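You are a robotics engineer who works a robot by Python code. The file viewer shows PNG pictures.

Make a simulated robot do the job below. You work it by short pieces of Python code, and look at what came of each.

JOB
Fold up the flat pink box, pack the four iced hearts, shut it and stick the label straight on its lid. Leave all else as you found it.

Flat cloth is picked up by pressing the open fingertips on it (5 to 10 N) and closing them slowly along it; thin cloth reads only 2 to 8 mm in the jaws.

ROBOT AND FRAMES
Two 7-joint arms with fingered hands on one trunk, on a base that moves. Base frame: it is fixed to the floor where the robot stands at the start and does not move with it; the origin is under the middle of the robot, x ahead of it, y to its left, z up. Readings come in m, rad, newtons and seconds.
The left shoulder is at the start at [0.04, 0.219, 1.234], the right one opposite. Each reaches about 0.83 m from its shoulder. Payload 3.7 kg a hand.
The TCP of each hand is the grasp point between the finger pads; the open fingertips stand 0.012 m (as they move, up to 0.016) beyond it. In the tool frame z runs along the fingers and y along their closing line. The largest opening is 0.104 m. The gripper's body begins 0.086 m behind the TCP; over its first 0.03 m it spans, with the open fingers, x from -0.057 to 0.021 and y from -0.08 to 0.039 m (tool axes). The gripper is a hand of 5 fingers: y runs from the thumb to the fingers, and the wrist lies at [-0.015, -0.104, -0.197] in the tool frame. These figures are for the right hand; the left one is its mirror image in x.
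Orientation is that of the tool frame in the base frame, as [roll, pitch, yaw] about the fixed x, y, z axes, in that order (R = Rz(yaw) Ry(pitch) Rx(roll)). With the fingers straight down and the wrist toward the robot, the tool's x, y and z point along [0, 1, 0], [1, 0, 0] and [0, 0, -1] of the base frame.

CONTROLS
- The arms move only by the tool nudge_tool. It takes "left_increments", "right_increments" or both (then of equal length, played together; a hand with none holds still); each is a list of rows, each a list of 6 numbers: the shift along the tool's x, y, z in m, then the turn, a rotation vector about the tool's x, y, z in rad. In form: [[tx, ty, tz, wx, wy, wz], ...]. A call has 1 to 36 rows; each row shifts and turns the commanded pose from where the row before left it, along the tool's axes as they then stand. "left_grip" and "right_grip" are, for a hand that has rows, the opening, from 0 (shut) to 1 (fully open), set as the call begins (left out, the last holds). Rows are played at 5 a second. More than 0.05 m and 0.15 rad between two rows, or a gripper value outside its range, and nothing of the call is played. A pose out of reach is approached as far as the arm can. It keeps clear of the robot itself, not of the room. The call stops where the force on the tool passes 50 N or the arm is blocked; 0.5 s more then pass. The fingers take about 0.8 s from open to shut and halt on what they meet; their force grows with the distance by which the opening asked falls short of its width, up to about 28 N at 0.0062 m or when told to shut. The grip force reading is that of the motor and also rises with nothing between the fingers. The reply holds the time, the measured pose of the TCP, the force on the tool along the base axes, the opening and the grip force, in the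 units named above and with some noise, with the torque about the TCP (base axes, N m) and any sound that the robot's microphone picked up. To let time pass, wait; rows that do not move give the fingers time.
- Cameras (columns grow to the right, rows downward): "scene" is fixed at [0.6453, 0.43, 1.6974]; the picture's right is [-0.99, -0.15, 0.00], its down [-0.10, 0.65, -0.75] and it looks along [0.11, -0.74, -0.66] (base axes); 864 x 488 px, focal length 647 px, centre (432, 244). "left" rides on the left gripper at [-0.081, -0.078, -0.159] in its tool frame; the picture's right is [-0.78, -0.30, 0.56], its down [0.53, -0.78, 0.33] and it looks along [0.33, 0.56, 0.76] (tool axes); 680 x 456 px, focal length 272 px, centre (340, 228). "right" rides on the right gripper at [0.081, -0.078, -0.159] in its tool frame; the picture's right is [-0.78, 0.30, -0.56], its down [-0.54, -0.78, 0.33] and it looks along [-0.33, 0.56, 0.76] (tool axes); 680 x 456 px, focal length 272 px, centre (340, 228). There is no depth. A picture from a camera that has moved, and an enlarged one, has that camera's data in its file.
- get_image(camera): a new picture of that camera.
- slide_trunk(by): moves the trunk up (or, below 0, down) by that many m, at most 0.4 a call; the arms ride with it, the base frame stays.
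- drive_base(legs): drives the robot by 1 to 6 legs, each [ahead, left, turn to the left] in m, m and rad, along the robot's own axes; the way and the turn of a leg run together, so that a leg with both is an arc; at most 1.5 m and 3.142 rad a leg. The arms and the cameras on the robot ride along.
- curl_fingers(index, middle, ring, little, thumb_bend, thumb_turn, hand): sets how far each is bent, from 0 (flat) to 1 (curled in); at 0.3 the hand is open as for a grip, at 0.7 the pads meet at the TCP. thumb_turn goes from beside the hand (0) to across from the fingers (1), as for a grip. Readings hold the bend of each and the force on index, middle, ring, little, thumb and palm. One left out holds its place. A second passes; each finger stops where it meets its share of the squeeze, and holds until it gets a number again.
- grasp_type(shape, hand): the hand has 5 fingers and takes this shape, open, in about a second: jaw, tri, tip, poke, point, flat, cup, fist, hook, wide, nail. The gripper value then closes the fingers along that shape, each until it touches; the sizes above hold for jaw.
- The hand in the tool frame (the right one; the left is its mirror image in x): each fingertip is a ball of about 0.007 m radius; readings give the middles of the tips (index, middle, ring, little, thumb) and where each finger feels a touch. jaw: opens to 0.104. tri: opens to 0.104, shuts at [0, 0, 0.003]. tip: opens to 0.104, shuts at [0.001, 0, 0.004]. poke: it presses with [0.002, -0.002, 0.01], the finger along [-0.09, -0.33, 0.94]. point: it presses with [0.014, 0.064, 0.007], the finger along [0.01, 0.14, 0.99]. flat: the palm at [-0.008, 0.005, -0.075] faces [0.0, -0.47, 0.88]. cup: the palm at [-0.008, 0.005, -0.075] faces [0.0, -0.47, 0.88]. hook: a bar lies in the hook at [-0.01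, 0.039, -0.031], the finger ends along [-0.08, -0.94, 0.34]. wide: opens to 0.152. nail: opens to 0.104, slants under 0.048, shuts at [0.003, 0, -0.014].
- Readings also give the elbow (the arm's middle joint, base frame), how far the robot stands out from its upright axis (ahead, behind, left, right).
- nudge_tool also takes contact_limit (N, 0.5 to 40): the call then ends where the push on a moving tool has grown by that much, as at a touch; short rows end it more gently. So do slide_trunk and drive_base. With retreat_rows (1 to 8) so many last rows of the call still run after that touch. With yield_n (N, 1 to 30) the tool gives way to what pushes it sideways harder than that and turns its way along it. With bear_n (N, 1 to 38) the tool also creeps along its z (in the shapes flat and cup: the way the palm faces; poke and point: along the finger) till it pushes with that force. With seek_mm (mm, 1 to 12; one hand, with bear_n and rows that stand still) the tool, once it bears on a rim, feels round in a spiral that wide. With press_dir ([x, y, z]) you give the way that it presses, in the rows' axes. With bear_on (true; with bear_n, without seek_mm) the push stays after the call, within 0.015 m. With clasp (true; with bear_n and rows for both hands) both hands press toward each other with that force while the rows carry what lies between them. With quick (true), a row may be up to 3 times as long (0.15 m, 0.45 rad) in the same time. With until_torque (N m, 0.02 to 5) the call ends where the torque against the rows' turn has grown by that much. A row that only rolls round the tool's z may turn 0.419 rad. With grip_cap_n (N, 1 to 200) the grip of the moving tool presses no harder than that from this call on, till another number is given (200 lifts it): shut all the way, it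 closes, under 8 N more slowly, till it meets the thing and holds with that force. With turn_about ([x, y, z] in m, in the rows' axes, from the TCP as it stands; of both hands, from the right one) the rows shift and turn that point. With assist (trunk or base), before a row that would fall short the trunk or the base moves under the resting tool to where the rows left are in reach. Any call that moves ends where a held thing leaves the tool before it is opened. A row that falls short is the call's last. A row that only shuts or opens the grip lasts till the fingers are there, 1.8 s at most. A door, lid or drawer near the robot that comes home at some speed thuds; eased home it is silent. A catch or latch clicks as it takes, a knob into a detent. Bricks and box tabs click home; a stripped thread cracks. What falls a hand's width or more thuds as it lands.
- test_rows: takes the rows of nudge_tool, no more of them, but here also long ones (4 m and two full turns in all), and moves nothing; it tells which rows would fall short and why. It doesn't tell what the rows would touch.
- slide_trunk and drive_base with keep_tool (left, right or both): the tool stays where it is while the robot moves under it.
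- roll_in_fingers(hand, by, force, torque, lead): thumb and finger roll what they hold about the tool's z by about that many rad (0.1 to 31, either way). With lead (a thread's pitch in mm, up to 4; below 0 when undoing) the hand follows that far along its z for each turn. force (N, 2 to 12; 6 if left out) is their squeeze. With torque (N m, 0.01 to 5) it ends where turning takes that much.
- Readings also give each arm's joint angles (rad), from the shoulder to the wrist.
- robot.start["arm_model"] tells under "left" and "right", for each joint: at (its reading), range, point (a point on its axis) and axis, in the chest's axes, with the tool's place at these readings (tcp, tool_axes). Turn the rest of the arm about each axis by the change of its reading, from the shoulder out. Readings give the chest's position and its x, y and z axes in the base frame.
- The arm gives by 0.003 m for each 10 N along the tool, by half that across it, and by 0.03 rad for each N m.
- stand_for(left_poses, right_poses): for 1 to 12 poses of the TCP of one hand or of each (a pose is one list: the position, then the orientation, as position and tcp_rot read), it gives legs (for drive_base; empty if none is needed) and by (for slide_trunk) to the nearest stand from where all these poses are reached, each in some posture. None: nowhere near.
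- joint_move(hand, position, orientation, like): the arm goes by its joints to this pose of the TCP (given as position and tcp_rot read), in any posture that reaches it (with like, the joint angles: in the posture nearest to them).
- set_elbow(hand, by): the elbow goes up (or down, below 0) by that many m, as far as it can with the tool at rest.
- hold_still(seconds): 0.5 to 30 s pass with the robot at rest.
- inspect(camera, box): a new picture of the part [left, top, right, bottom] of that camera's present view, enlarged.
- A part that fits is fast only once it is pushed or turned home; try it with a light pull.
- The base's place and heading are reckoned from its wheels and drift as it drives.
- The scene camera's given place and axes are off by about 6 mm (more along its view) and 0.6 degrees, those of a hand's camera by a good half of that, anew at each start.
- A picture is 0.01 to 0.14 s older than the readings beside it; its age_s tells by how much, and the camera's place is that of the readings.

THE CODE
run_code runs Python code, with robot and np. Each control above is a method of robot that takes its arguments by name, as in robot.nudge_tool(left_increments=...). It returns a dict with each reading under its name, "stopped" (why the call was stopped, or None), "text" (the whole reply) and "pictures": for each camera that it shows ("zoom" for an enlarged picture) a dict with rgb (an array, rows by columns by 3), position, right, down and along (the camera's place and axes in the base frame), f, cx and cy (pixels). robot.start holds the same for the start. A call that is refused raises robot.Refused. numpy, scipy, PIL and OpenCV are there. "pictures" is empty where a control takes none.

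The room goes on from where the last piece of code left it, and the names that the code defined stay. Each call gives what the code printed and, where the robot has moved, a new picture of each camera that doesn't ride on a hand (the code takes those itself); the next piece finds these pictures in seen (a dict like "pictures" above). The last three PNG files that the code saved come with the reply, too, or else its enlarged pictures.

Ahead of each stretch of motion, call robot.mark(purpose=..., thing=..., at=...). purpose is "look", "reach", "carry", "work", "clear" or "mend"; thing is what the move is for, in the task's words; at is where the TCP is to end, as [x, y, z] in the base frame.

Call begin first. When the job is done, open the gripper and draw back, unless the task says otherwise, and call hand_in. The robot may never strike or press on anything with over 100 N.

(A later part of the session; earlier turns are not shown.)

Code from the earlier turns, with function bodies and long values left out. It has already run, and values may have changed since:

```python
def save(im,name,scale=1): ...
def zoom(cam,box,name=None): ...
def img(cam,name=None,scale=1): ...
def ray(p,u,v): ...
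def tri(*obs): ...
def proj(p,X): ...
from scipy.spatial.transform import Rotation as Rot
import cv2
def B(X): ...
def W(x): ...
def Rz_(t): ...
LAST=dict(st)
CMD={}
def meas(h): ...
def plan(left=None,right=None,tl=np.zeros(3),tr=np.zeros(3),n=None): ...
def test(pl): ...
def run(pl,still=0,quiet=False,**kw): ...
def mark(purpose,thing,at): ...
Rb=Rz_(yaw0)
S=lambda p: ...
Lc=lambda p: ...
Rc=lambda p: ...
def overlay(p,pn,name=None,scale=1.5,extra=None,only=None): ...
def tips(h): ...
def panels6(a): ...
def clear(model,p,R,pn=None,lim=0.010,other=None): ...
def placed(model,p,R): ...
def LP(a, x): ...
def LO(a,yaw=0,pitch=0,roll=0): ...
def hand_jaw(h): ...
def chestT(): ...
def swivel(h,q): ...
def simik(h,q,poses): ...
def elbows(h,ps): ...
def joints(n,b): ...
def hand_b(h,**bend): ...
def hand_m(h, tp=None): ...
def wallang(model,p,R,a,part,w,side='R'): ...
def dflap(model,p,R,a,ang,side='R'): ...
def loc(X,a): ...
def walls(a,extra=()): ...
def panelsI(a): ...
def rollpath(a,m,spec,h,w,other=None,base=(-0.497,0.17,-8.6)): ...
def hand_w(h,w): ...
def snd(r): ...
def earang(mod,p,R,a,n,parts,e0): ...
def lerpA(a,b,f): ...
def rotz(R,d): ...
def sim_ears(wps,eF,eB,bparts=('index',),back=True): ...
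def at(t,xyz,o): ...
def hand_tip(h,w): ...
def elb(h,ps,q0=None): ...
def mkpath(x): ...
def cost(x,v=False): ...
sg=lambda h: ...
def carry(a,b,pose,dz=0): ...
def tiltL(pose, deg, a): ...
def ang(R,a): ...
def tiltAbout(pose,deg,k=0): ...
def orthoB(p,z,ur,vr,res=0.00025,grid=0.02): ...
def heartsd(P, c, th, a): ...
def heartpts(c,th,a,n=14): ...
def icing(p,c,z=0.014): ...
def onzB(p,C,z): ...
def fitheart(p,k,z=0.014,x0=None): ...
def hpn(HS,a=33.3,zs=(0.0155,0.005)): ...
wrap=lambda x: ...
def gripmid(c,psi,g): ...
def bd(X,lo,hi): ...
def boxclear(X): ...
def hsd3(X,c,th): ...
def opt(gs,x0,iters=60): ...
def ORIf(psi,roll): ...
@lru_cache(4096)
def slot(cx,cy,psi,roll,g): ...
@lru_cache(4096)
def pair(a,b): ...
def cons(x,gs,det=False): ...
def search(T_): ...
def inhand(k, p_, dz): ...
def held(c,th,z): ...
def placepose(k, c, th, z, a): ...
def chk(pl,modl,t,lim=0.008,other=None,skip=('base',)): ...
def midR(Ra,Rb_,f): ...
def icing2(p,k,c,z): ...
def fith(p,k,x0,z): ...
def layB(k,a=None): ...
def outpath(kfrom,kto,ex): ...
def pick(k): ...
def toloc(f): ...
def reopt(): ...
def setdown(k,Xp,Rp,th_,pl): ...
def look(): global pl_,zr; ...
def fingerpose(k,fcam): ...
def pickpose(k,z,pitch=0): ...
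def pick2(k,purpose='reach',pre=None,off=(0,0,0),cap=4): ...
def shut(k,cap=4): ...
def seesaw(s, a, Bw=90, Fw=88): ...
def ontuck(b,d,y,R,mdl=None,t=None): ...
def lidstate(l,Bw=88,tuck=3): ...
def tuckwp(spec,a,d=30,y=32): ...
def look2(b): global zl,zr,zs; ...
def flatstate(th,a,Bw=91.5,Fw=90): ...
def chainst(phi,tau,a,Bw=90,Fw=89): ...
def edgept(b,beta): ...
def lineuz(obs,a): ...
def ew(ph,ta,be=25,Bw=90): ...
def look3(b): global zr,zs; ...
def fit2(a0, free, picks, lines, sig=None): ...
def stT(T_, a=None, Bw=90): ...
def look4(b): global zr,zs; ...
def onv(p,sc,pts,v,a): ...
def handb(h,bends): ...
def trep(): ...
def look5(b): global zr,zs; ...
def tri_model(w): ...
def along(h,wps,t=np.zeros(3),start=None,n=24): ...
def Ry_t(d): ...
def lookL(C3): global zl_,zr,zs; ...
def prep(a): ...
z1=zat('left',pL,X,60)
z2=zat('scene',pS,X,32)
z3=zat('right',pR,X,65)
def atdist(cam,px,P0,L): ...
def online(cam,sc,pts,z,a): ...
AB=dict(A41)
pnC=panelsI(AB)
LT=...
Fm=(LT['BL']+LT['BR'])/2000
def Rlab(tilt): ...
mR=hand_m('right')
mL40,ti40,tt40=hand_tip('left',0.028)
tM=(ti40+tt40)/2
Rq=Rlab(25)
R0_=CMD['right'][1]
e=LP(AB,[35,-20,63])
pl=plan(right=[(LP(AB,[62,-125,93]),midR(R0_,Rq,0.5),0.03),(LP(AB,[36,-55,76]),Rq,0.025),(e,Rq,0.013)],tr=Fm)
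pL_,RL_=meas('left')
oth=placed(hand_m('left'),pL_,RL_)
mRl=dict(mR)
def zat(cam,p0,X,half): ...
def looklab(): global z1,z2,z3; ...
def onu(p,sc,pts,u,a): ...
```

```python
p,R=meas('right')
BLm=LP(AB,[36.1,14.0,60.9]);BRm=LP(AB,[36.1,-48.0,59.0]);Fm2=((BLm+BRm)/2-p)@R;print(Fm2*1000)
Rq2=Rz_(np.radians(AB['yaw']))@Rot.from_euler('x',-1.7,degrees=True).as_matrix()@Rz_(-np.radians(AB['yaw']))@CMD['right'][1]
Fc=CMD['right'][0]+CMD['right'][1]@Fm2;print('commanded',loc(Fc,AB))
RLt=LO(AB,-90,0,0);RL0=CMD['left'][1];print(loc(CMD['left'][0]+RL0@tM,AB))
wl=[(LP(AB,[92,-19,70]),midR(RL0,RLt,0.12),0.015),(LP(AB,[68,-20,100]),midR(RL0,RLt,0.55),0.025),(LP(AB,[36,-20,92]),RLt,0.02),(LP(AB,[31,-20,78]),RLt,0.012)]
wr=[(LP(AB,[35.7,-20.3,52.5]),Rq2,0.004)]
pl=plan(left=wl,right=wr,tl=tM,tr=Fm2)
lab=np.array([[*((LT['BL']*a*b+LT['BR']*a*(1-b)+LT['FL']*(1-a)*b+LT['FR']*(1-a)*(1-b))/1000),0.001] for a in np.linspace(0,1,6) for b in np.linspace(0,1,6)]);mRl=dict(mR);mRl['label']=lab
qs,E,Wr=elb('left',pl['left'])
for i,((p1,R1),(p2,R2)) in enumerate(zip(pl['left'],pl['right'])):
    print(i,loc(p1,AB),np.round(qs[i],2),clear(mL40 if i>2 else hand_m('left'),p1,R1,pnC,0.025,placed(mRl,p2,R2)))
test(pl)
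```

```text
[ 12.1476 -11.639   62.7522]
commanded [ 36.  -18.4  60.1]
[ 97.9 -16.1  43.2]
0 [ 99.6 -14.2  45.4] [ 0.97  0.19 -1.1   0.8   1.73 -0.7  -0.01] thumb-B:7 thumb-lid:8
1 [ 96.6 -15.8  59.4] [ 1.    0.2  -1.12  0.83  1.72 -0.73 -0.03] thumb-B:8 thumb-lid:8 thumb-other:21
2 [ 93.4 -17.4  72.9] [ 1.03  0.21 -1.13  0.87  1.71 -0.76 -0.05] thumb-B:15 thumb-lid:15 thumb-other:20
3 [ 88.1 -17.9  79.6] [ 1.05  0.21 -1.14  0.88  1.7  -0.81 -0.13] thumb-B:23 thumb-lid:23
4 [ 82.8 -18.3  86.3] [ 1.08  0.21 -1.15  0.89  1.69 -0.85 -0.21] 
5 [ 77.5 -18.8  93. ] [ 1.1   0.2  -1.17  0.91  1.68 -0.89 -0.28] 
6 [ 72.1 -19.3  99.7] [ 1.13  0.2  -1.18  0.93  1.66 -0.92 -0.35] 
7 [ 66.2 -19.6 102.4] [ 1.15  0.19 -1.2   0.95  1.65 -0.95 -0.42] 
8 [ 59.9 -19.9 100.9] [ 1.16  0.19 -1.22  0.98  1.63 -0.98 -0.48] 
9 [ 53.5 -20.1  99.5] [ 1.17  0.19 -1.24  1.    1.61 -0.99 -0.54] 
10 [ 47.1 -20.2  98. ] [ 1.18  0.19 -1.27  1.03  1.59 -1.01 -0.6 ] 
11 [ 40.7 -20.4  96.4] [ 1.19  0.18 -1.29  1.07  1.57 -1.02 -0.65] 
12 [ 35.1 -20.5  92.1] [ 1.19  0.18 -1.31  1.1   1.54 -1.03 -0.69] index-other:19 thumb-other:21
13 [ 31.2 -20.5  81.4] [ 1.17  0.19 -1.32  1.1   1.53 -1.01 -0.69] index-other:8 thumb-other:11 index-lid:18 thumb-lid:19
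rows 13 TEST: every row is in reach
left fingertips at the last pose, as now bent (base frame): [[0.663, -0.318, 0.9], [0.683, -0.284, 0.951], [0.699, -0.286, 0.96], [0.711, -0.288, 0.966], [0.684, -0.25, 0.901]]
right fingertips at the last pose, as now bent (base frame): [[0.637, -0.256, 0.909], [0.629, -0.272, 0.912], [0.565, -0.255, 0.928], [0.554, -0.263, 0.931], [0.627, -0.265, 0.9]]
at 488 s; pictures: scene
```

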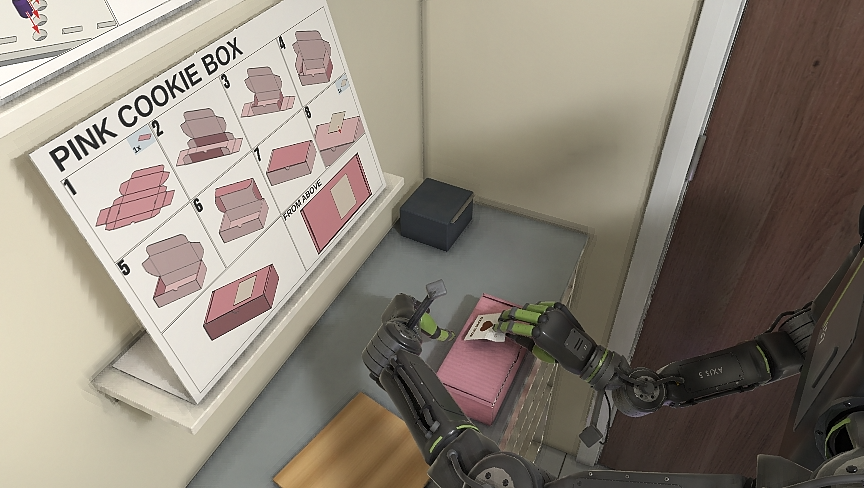

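```python
mark('carry','label',LP(AB,[35.7,-20.3,50.8])-Rq2@Fm2)
r=run(pl,still=2,left_grip=0.27)
p,R=meas('right');print('far edge mid',loc(p+R@Fm2,AB),'L tips',loc(tips('left')[0],AB),loc(tips('left')[4],AB))
def looklab2():
    global z1,z2,z3
    pL=img('left');pS=img('scene');pR=img('right');X=LP(AB,[15,-20,52])
    z1=zat('left',pL,X,80);z2=zat('scene',pS,X,45);z3=zat('right',pR,X,90)
    Tg=np.array([LP(AB,[36*a,31*b-20,50.5]) for a,b in((1,1),(1,-1),(-1,-1),(-1,1))]);pn={'t':Tg,'lid':panels6(AB)['lid']}
    overlay(Lc(z1),pn,'z1.png',1.5);overlay(S(z2),pn,'z2.png',1.5);overlay(Rc(z3),{'t':Tg},'z3.png',1.5)
looklab2()
```

```text
extra {'left_mean force': [-0.11, -0.19, 0.15], 'right_mean force': [0.23, 0.1, 0.19], 'right_touch': [[0.0073, 0.0007, 0.0044], [-0.0068, -0.0006, 0.0029], None, None, [-0.0008, -0.0011, 0.0032]]}
left tcp [0.0239 0.0358 0.0827] err [-0.4  0.1  1.3] 0.005 F [ 0.3 -0.4  0.6] M [-0.02 -0.05 -0.02] w 0.0248 ff [0.1, 0.0, 0.0, 0.0, 0.1, 0.1]
    q [1.173, 0.188, -1.314, 1.11, 1.531, -1.018, -0.679] elbow [-0.13   0.377  0.298] index [21.7 14.6 77.7] [-0.0019, 0.0212, 0.0049]
right tcp [-0.0256  0.0428  0.0864] err [ 0.9  2.5 -0. ] 0.005 F [ 0.2  0.5 -0.6] M [0.05 0.01 0.01] w 0.0 ff [1.0, 1.3, 0.0, 0.0, 2.6, 0.0]
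    q [0.031, 0.271, -0.836, 1.653, -1.869, -0.852, 1.733] elbow [-0.475 -0.125  0.106] index [-18.   51.5  89.1] [0.0088, 0.0068, 0.0042]
far edge mid [ 36.6 -17.8  52.7] L tips [ 28.9 -41.6  77.7] [30.8  0.9 79.3]
at 491 s; pictures: scene, z1.png, z2.png, z3.png
```

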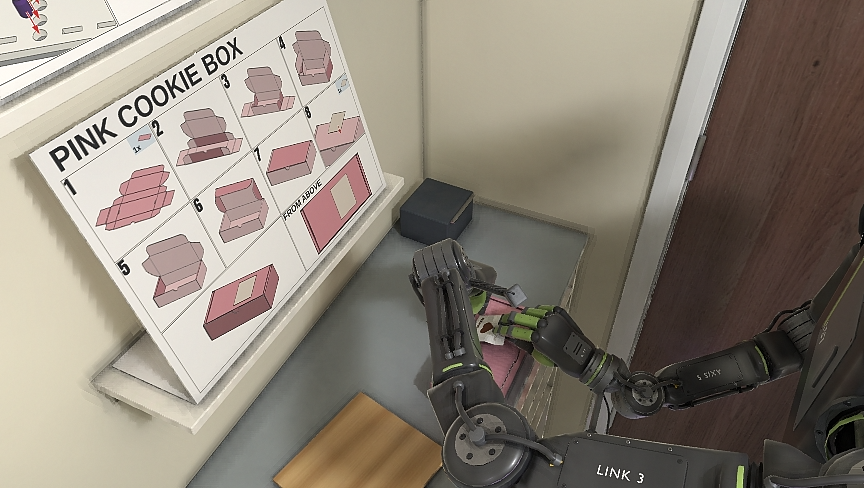

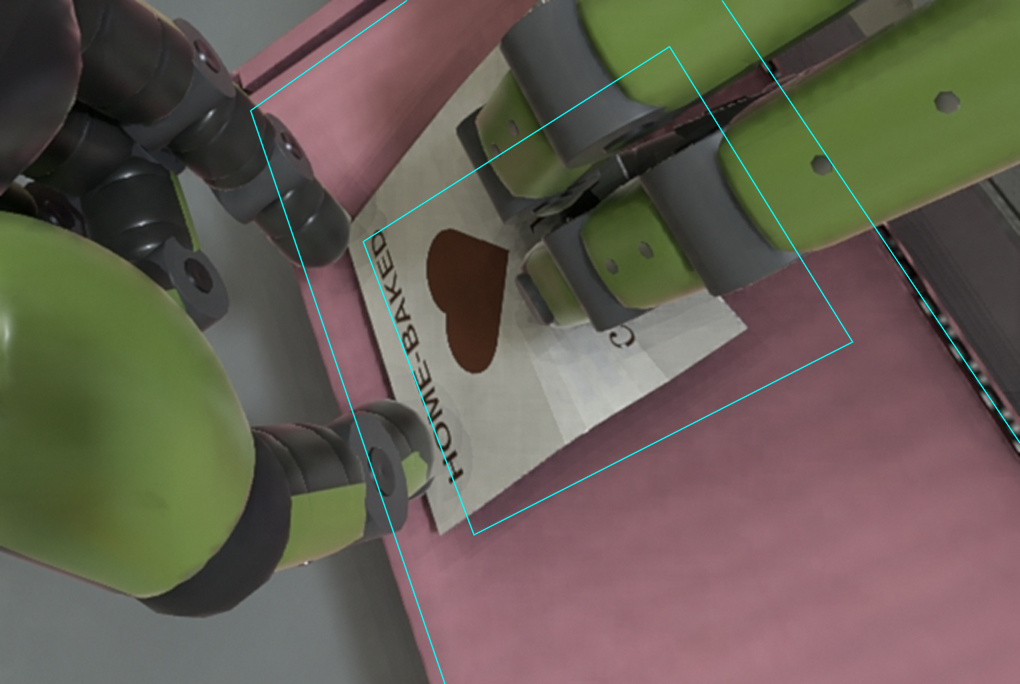

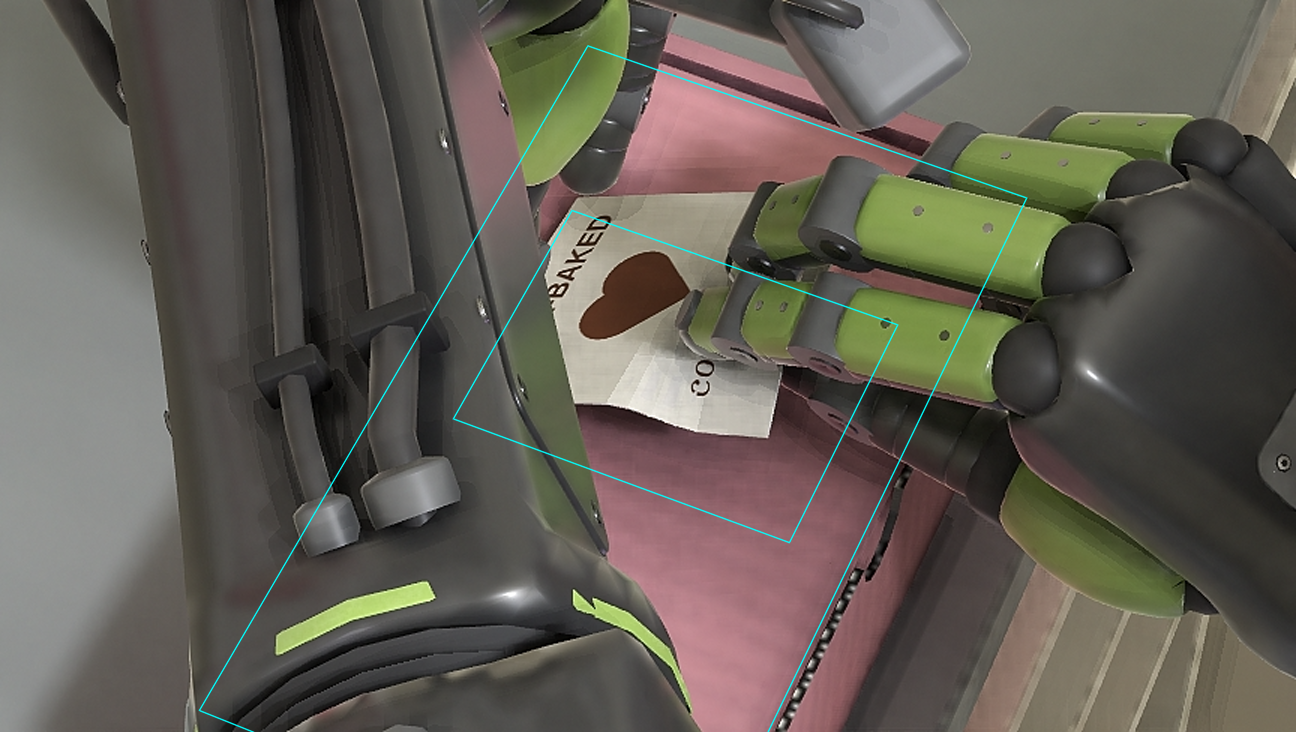

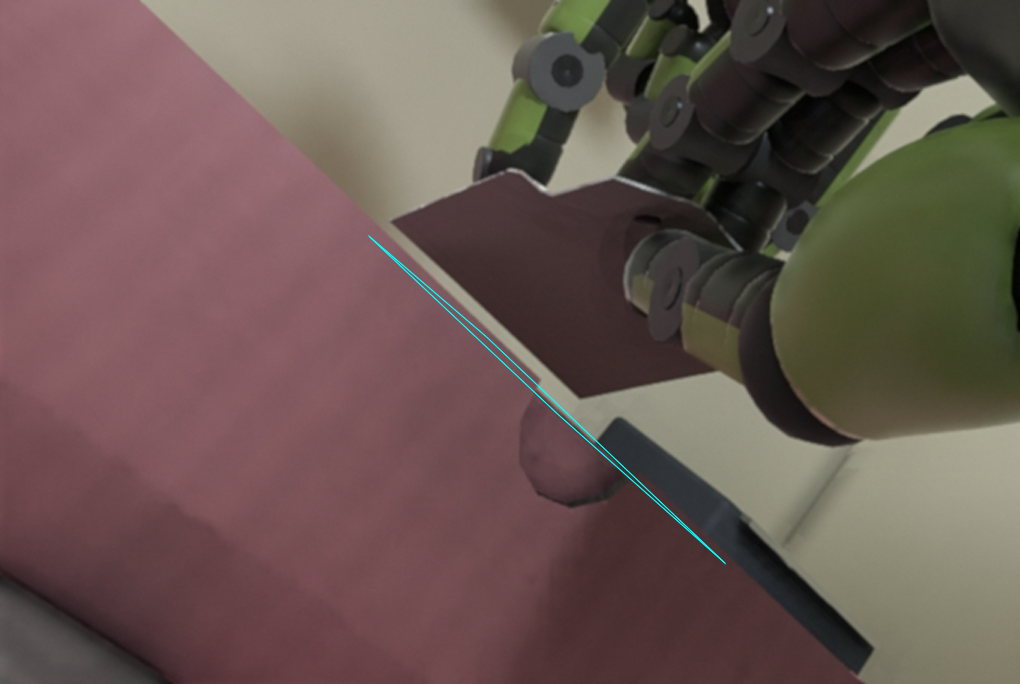

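```python
print('BL',online(Lc(z1),1.5,[(440,535)],0.0526,AB),'edge',online(Lc(z1),1.5,[(393,392),(352,257)],0.0535,AB).tolist(),'right side',online(Lc(z1),1.5,[(356,215)],0.055,AB))
print('back',online(Lc(z1),1.5,[(430,684),(383,540),(300,280)],0.0505,AB).tolist(),'front',online(Lc(z1),1.5,[(885,232),(1018,445)],0.0505,AB).tolist(),'right',online(Lc(z1),1.5,[(238,72),(332,0)],0.0505,AB).tolist())
print('scene BR',online(S(z2),1.5,[(577,197)],0.0538,AB),'right',online(S(z2),1.5,[(675,34),(940,124)],0.0505,AB).tolist(),'front',online(S(z2),1.5,[(783,725),(858,573),(905,470)],0.0505,AB).tolist())
```

```text
BL [[41.2  8.9]] edge [[39.9, -18.3], [38.2, -47.7]] right side [[ 33.4 -54.6]]
back [[53.7, 29.9], [53.5, 4.5], [52.8, -51.4]] front [[-49.0, -1.7], [-47.8, 33.8]] right [[50.8, -108.1], [21.9, -108.9]]
scene BR [[ 35.5 -52.1]] right [[35.5, -107.7], [-25.0, -107.5]] front [[-50.4, 52.4], [-50.7, 12.2], [-50.2, -16.0]]
at 491 s; pictures: none, as the robot has not moved
```

```python
pL=img('left');pS=img('scene')
za=zat('left',pL,LP(AB,[42,-15,52]),50);save(cv2.resize(za['rgb'],None,fx=2,fy=2,interpolation=cv2.INTER_CUBIC),'za.png')
zb=zat('scene',pS,LP(AB,[25,-45,55]),20);save(cv2.resize(zb['rgb'],None,fx=1.5,fy=1.5,interpolation=cv2.INTER_CUBIC),'zb.png')
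p,R=meas('right');print(loc(B(Lc(za)['position']),AB),ang(R,AB),ang(Rq2,AB),ang(Rq,AB))
```

```text
[-51.   60.3 245. ] [ -8.1  70.7 -14.1] [ -7.9  70.5 -14.2] [ -7.9  70.3 -12.6]
at 491 s; pictures: za.png, zb.png
```

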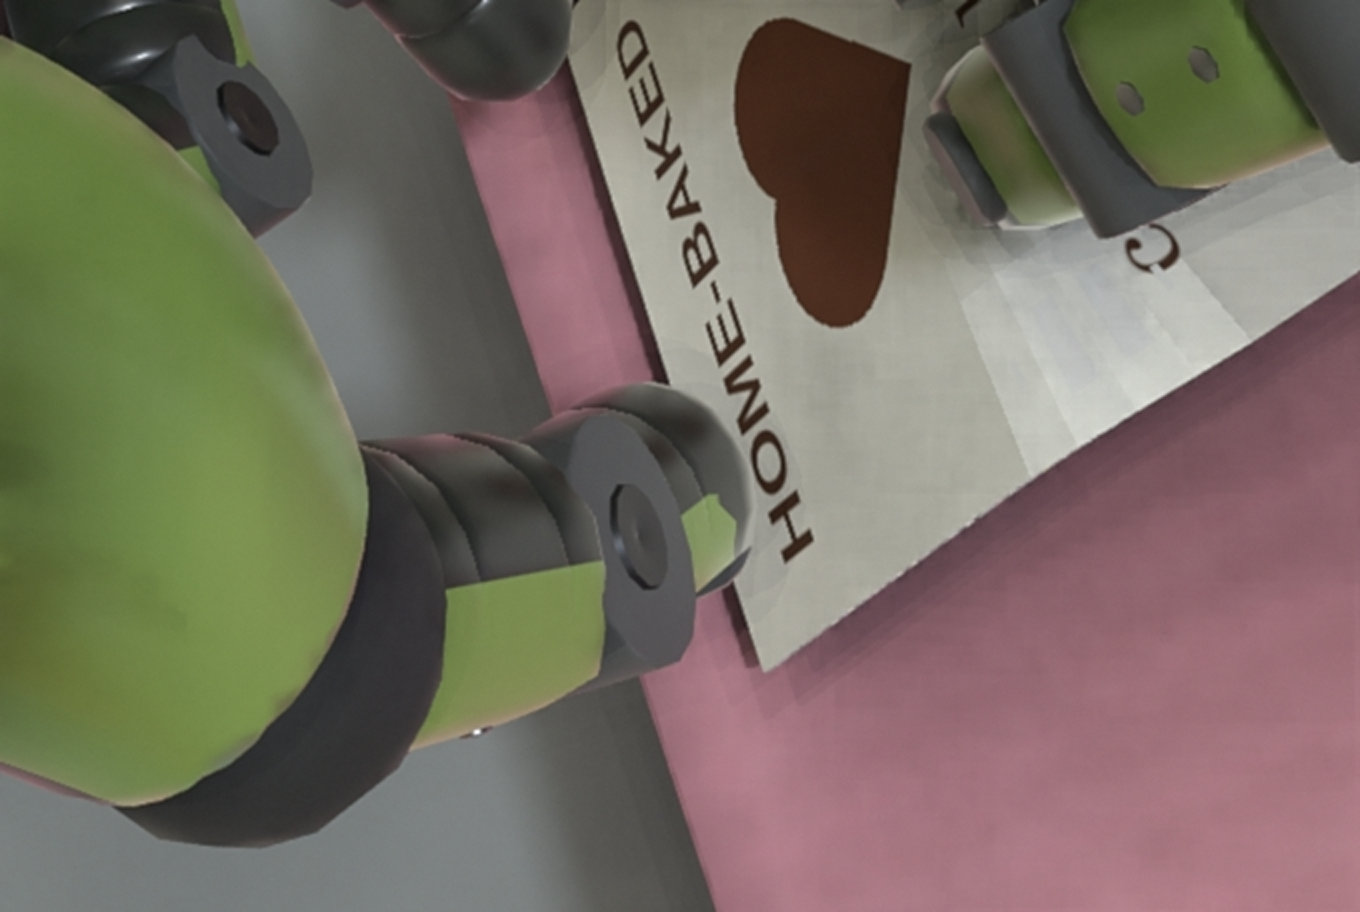

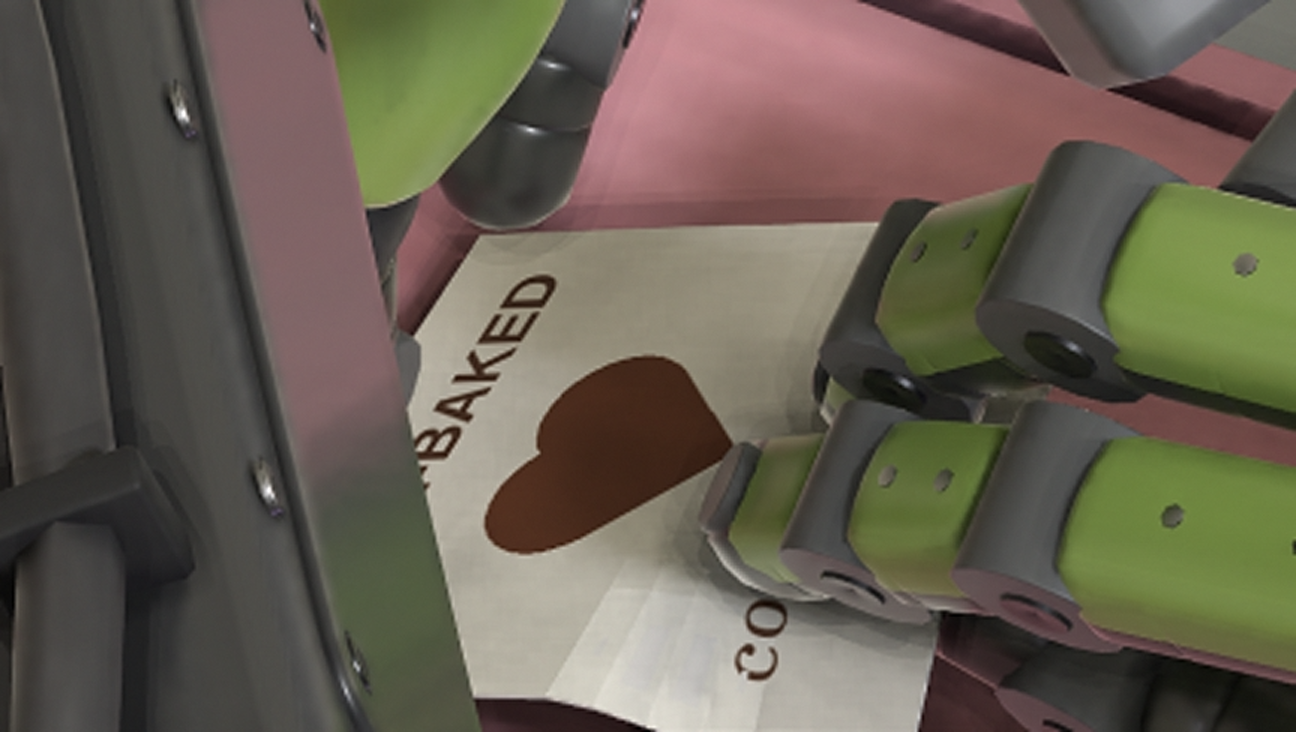

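```python
def onzl(cam,sc,pts,zs_,a): return np.array([loc(onzB(cam,np.array([q],float)/sc,z/1000)[0],a) for q,z in zip(pts,zs_)])
fe=onzl(Lc(za),2,[(568,58),(620,222),(668,380),(733,585),(763,673)],[53.8,53.5,53.2,52.8,52.6],AB)
be=onzl(Lc(za),2,[(450,98),(500,255),(552,413),(640,680),(716,910)],[50.2]*5,AB)
print(fe.tolist(),be.tolist());print(np.degrees(np.polyfit(fe[:,1],fe[:,0],1)[0]),np.degrees(np.polyfit(be[:,1],be[:,0],1)[0]))
# left edge: kink k1 from both cameras
X,res=tri((Lc(za),1032/2,480/2),(S(zb),548/1.5,697/1.5));print('k1',loc(B(X),AB),res)
print('scene far edge',onzl(S(zb),1.5,[(481,236),(414,334)],[53.8,53.4],AB).tolist())
```

```text
[[38.1, -49.8, 53.8], [39.0, -32.5, 53.5], [40.0, -17.1, 53.2], [41.1, 1.4, 52.8], [41.3, 9.0, 52.6]] [[53.4, -55.3, 50.2], [53.7, -37.6, 50.2], [53.7, -21.1, 50.2], [53.8, 4.1, 50.2], [53.8, 23.5, 50.2]]
3.23619017073969 0.25285095458483503
k1 [ 4.8 11.4 73.1] [0.0013 0.0013]
scene far edge [[35.3, -51.9, 53.8], [36.3, -38.4, 53.4]]
at 491 s; pictures: none, as the robot has not moved
```

```python
p,R=meas('right')
Fm3=(LP(AB,[37.5,-20.0,53.2])-p)@R
pc,Rc0=CMD['right'];Fc=loc(pc+Rc0@Fm3,AB);print(Fc)
Z=Rz_(np.radians(AB['yaw']));Rq3=Z@Rz_(np.radians(3.0))@Rot.from_euler('x',0.9,degrees=True).as_matrix()@Z.T@Rc0
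mark('carry','label',LP(AB,Fc+[-1.8,0,-3.3])-Rq3@Fm3)
pl=plan(left=[(LP(AB,[31,-20,69]),RLt,0.003)],right=[(LP(AB,Fc+[-1.8,0,-0.8]),Rq3,0.0008),(LP(AB,Fc+[-1.8,0,-3.3]),Rq3,0.0015)],tl=tM,tr=Fm3)
r=run(pl,still=2)
p,R=meas('right');print('far edge mid',loc(p+R@Fm3,AB),ang(R,AB),ang(Rq3,AB),'L tips',loc(tips('left')[0],AB),loc(tips('left')[4],AB),LAST['right_fingertips'])
pL=img('left');pS=img('scene');pR=img('right')
za=zat('left',pL,LP(AB,[35,-20,52]),58);save(cv2.resize(za['rgb'],None,fx=2,fy=2,interpolation=cv2.INTER_CUBIC),'za.png')
zb=zat('scene',pS,LP(AB,[15,-35,55]),28);save(cv2.resize(zb['rgb'],None,fx=1.5,fy=1.5,interpolation=cv2.INTER_CUBIC),'zb.png')
z3=zat('right',pR,LP(AB,[15,-20,58]),60);save(cv2.resize(z3['rgb'],None,fx=1.5,fy=1.5,interpolation=cv2.INTER_CUBIC),'z3.png')
```

```text
[ 36.6 -22.5  53. ]
extra {'left_mean force': [0.06, -0.05, -0.25], 'right_mean force': [0.27, 0.21, 0.14], 'right_touch': [[0.007, 0.0007, 0.0045], [-0.0083, -0.0005, 0.0032], None, None, [-0.0008, -0.0017, 0.0028]]}
left tcp [0.0242 0.0344 0.0736] err [-0.1 -1.3  1.2] 0.006 F [ 0.3  0.3 -0.3] M [ 0.02 -0.    0.01] w 0.0248 ff [0.0, 0.0, 0.0, 0.0, 0.0, 0.1]
    q [1.157, 0.18, -1.314, 1.089, 1.529, -1.007, -0.698] elbow [-0.131  0.377  0.293] index [22.  13.2 68.6] [-0.0019, 0.0212, 0.0049]
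right tcp [-0.0277  0.0384  0.0825] err [ 0.9  1.6 -0.7] 0.003 F [-0.2 -0.1  0. ] M [-0.02  0.02 -0.01] w 0.0 ff [1.0, 0.9, 0.0, 0.0, 2.2, 0.0]
    q [0.04, 0.323, -0.852, 1.663, -1.873, -0.831, 1.803] elbow [-0.475 -0.143  0.11 ] index [-20.5  47.5  85.3] [0.0088, 0.0068, 0.0042]
far edge mid [ 35.7 -20.9  49.2] [ -5.   70.6 -13.4] [ -4.9  70.4 -13.3] L tips [ 29.2 -43.   68.6] [31.1 -0.5 70.2] [[0.0088, 0.0068, 0.0042], [-0.0089, 0.0052, 0.0041], [-0.0246, -0.0053, -0.0621], [-0.037, -0.0061, -0.0684], [-0.0007, -0.0076, 0.0028]]
at 493 s; pictures: scene, za.png, zb.png, z3.png
```

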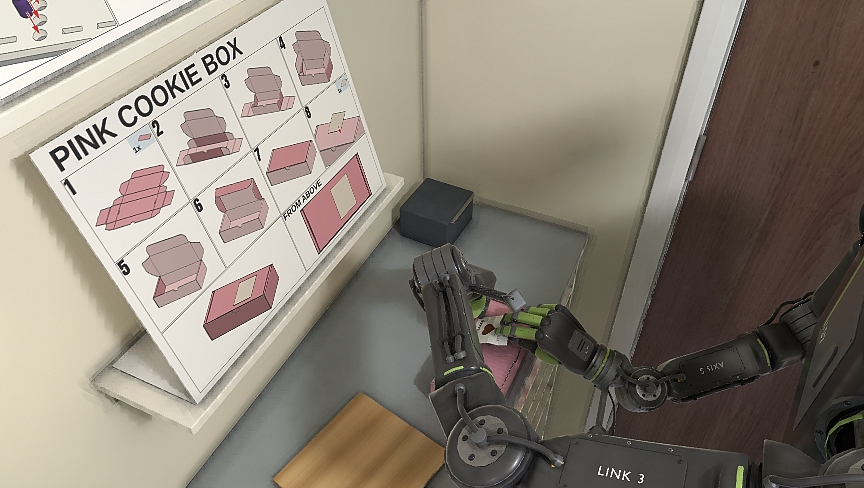

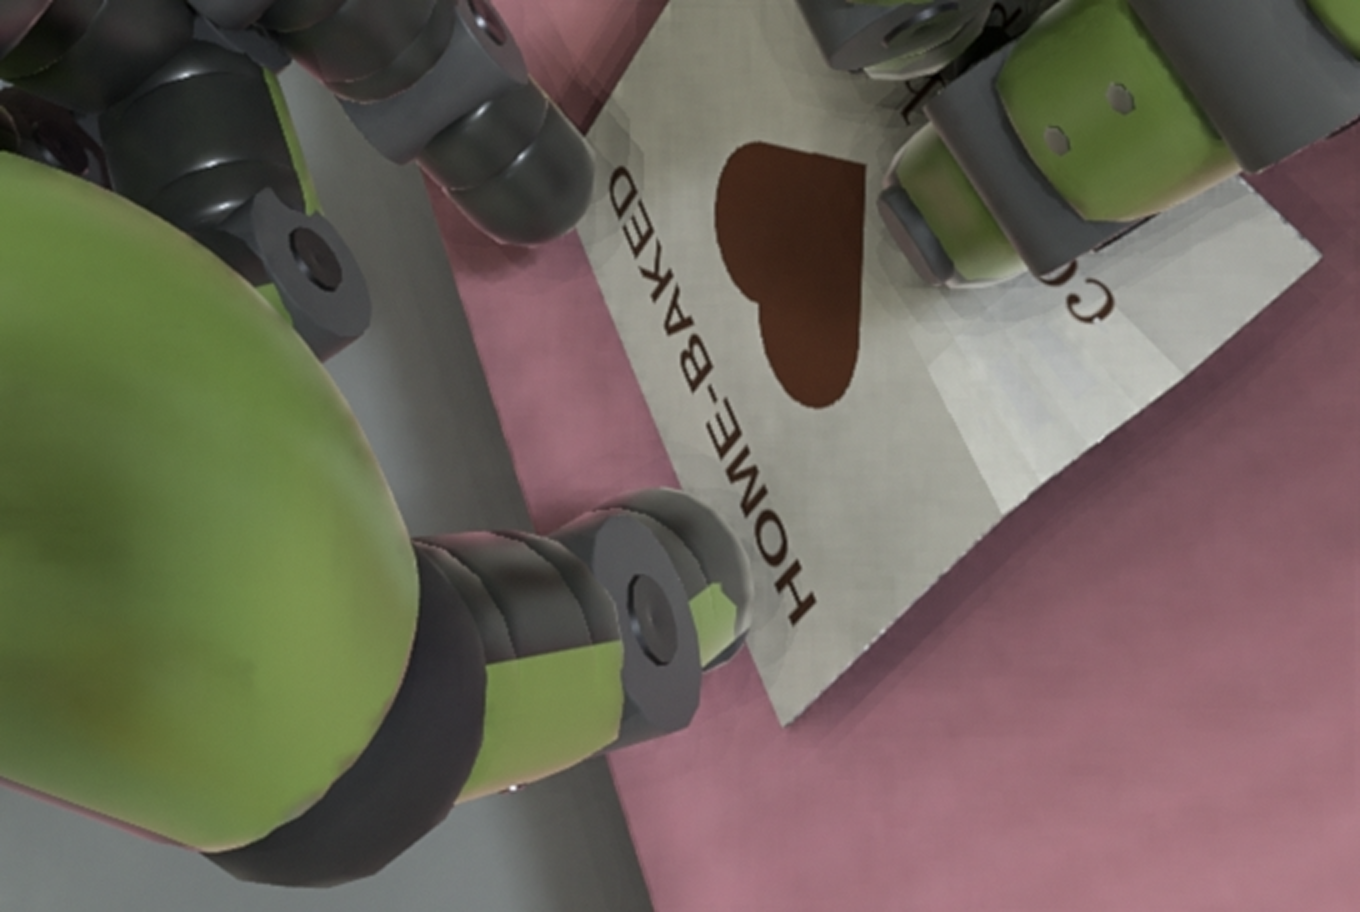

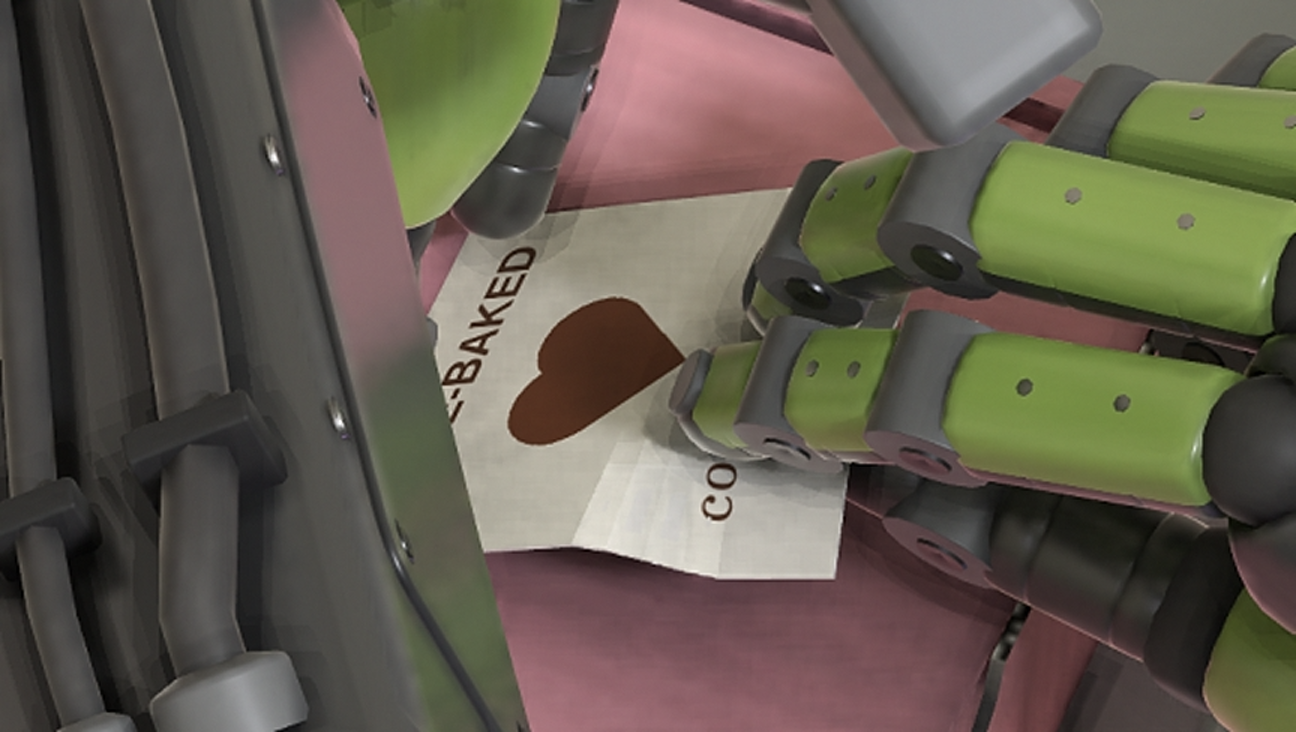

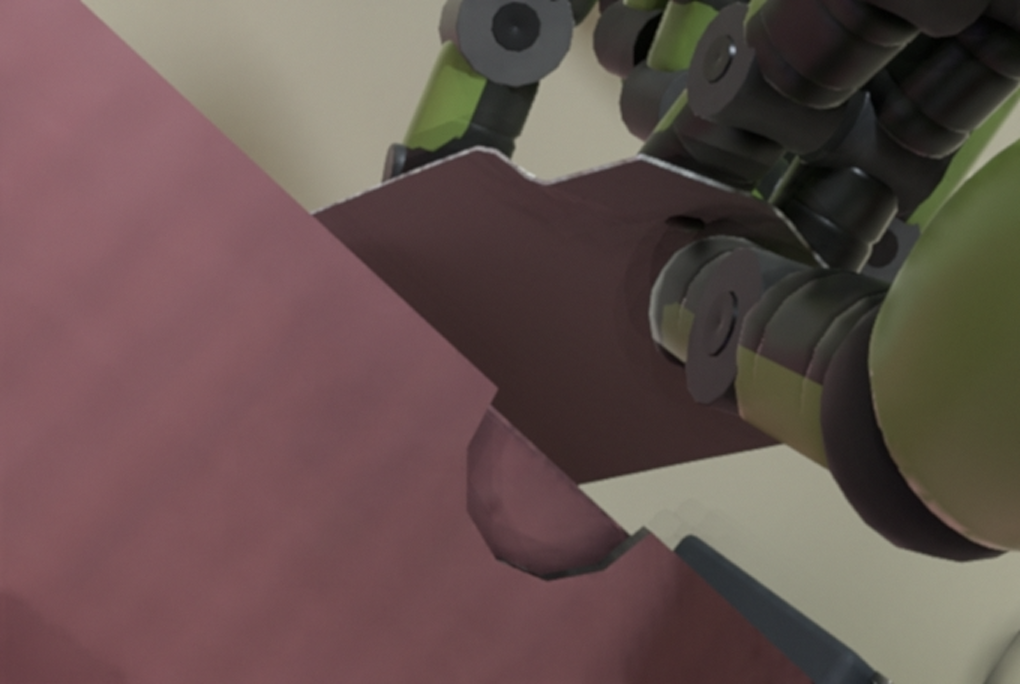

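```python
fe=onzl(Lc(za),2,[(578,232),(628,360),(680,485),(748,645),(786,727)],[50.5]*5,AB)
be=onzl(Lc(za),2,[(427,180),(480,360),(534,530),(608,757),(655,910)],[50.2]*5,AB)
print(fe.tolist(),be.tolist());print(np.degrees(np.polyfit(fe[:,1],fe[:,0],1)[0]),np.degrees(np.polyfit(be[:,1],be[:,0],1)[0]))
for nm,a,b in (('k1',(1003,516),(573,546)),('k2',(1186,376),(718,577)),('FL',(1323,259),(835,578))):
    X,res=tri((Lc(za),a[0]/2,a[1]/2),(S(zb),b[0]/1.5,b[1]/1.5));print(nm,loc(B(X),AB),np.round(res*1000,1))
print('scene far edge',onzl(S(zb),1.5,[(467,233),(428,315)],[50.5,50.5],AB).tolist())
```

```text
[[38.3, -44.6, 50.5], [37.9, -28.7, 50.5], [37.2, -14.1, 50.5], [36.2, 3.0, 50.5], [35.5, 11.3, 50.5]] [[54.2, -61.0, 50.2], [54.7, -37.8, 50.2], [54.7, -17.9, 50.2], [54.5, 6.1, 50.2], [54.7, 20.6, 50.2]]
-2.8795728289618747 0.2216450599232708
k1 [ 0.  10.  70.3] [1.7 1.7]
k2 [-17.7   6.2  68.9] [1.4 1.4]
FL [-32.    4.8  74.3] [1.3 1.3]
scene far edge [[35.6, -47.7, 50.5], [34.7, -32.5, 50.5]]
at 493 s; pictures: none, as the robot has not moved
```

```python
p,R=meas('right')
Fm4=(LP(AB,[34.4,-19.2,50.4])-p)@R
pc,Rc0=CMD['right'];Fc=loc(pc+Rc0@Fm4,AB);print(Fc)
Rq4=Z@Rz_(np.radians(-3.0))@Z.T@Rc0
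mark('carry','label',LP(AB,Fc+[1.2,0,0.3])-Rq4@Fm4)
r=run(plan(right=[(LP(AB,Fc+[1.2,0,0.3]),Rq4,0.0004)],tr=Fm4),still=2)
p,R=meas('right');print('far edge mid',loc(p+R@Fm4,AB),ang(R,AB),ang(Rq4,AB),LAST['right_fingertips'])
pL=img('left');pS=img('scene');pR=img('right')
za=zat('left',pL,LP(AB,[35,-20,52]),58);save(cv2.resize(za['rgb'],None,fx=2,fy=2,interpolation=cv2.INTER_CUBIC),'za.png')
zb=zat('scene',pS,LP(AB,[15,-35,55]),28);save(cv2.resize(zb['rgb'],None,fx=1.5,fy=1.5,interpolation=cv2.INTER_CUBIC),'zb.png')
z3=zat('right',pR,LP(AB,[15,-20,58]),60);save(cv2.resize(z3['rgb'],None,fx=1.5,fy=1.5,interpolation=cv2.INTER_CUBIC),'z3.png')
```

```text
[ 33.5 -20.8  50.9]
extra {'left_mean force': [-0.03, 0.01, -0.12], 'right_mean force': [0.01, -0.38, 0.59], 'right_touch': [[0.0074, 0.001, 0.0036], [-0.0081, -0.0003, 0.0032], None, None, [-0.0008, -0.0009, 0.0037]]}
right tcp [-0.0255  0.0415  0.0813] err [ 1.6  1.9 -2.1] 0.005 F [ 0.2 -0.2 -0.8] M [-0.02 -0.05 -0.01] w 0.0 ff [1.0, 0.8, 0.1, 0.0, 2.3, 0.0]
    q [0.033, 0.272, -0.838, 1.644, -1.868, -0.86, 1.754] elbow [-0.475 -0.126  0.106] index [-17.9  50.1  84.1] [0.0088, 0.0068, 0.0042]
far edge mid [ 36.2 -19.2  49. ] [ -8.2  70.4 -13.3] [ -7.9  70.4 -13.3] [[0.0088, 0.0068, 0.0042], [-0.0089, 0.0052, 0.0041], [-0.0246, -0.0053, -0.0621], [-0.037, -0.0061, -0.0684], [-0.0007, -0.0076, 0.0028]]
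at 494 s; pictures: scene, za.png, zb.png, z3.png
```

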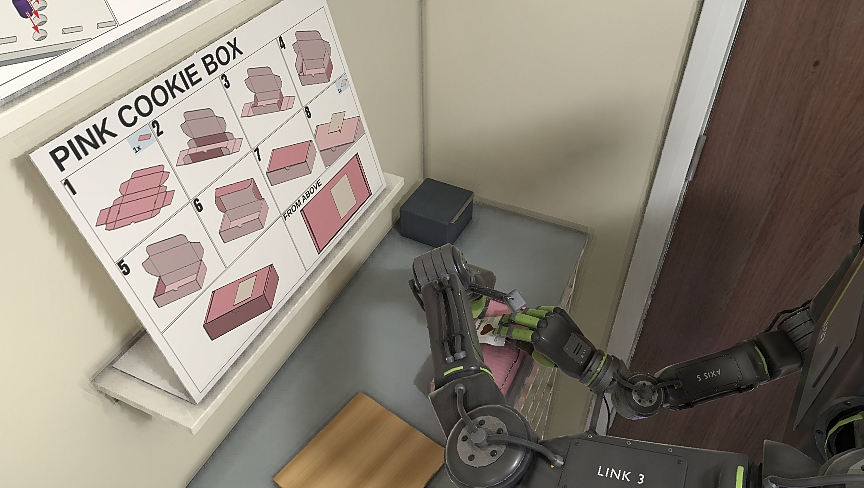

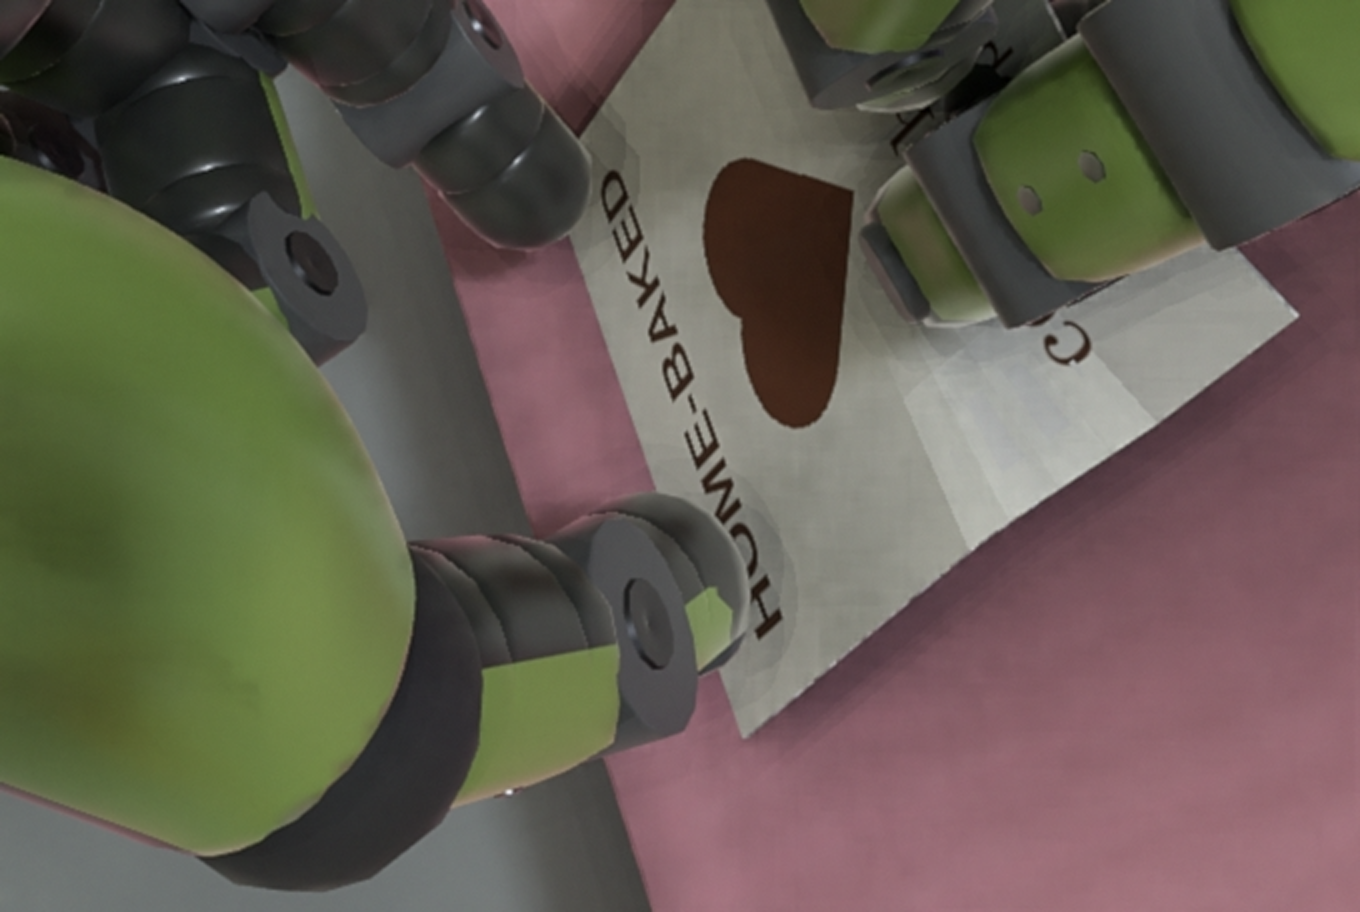

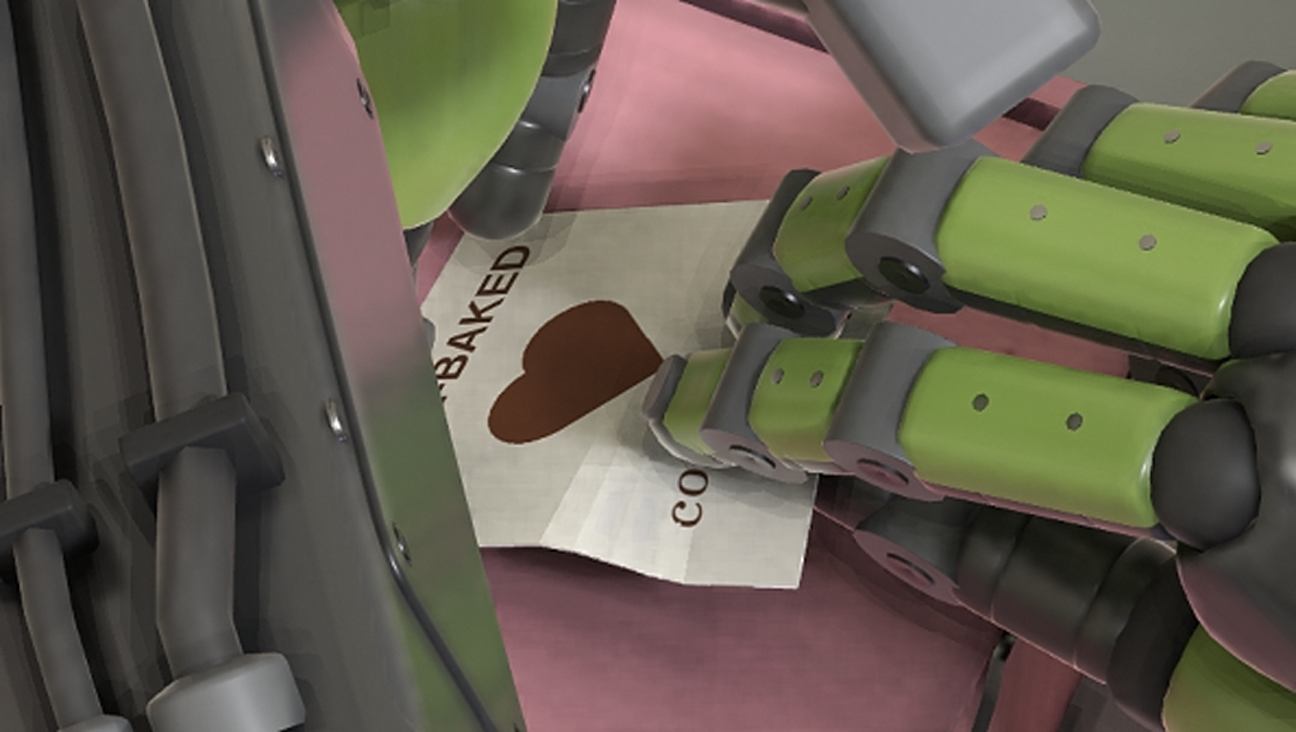

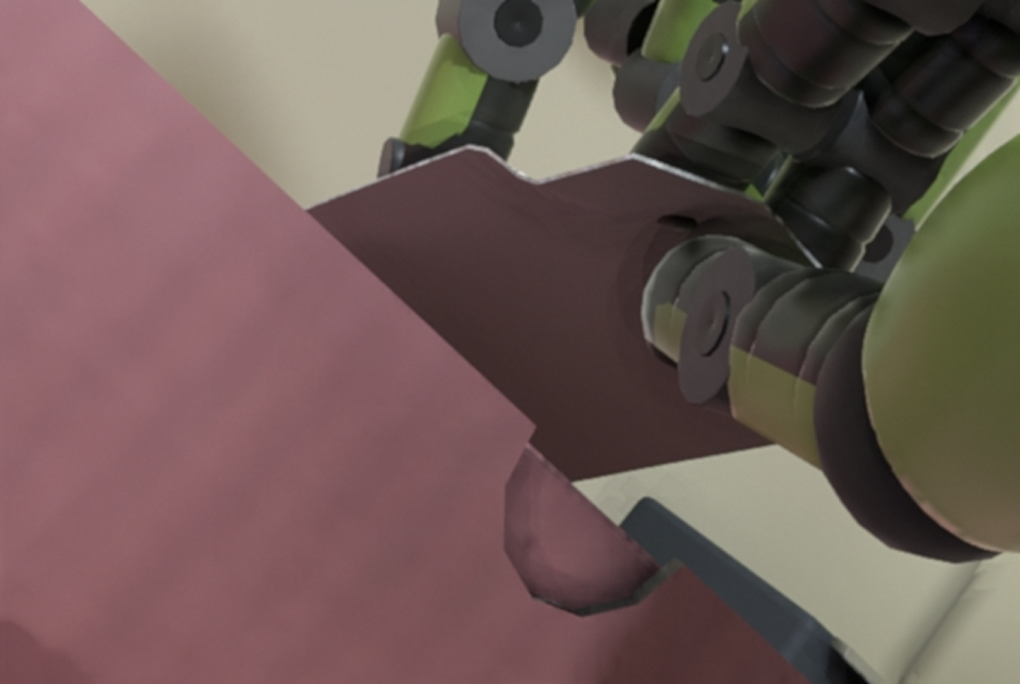

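```python
fe=onzl(Lc(za),2,[(569,238),(612,362),(656,488),(720,670),(744,738)],[50.5]*5,AB)
be=onzl(Lc(za),2,[(424,183),(477,362),(532,535),(604,760),(653,910)],[50.2]*5,AB)
print(fe.tolist(),be.tolist());print(np.degrees(np.polyfit(fe[:,1],fe[:,0],1)[0]),np.degrees(np.polyfit(be[:,1],be[:,0],1)[0]))
for nm,a,b in (('k1',(968,550),(540,546)),('k2',(1155,422),(686,583)),('FL',(1299,316),(799,588))):
    X,res=tri((Lc(za),a[0]/2,a[1]/2),(S(zb),b[0]/1.5,b[1]/1.5));print(nm,loc(B(X),AB),np.round(res*1000,1))
print('scene far edge',onzl(S(zb),1.5,[(464,234),(422,305)],[50.5,50.5],AB).tolist())
```

```text
[[39.2, -44.4, 50.5], [39.4, -29.2, 50.5], [39.5, -14.9, 50.5], [39.6, 4.1, 50.5], [39.6, 10.7, 50.5]] [[54.3, -60.7, 50.2], [54.8, -37.6, 50.2], [54.8, -17.3, 50.2], [54.7, 6.4, 50.2], [54.6, 20.8, 50.2]]
0.4047750304486398 0.15169012901036252
k1 [ 3.8 11.2 69.7] [1.7 1.7]
k2 [-14.2   8.4  68.6] [1.6 1.6]
FL [-28.5   8.   74.2] [1.3 1.3]
scene far edge [[35.9, -47.3, 50.5], [36.0, -33.7, 50.5]]
at 494 s; pictures: none, as the robot has not moved
```

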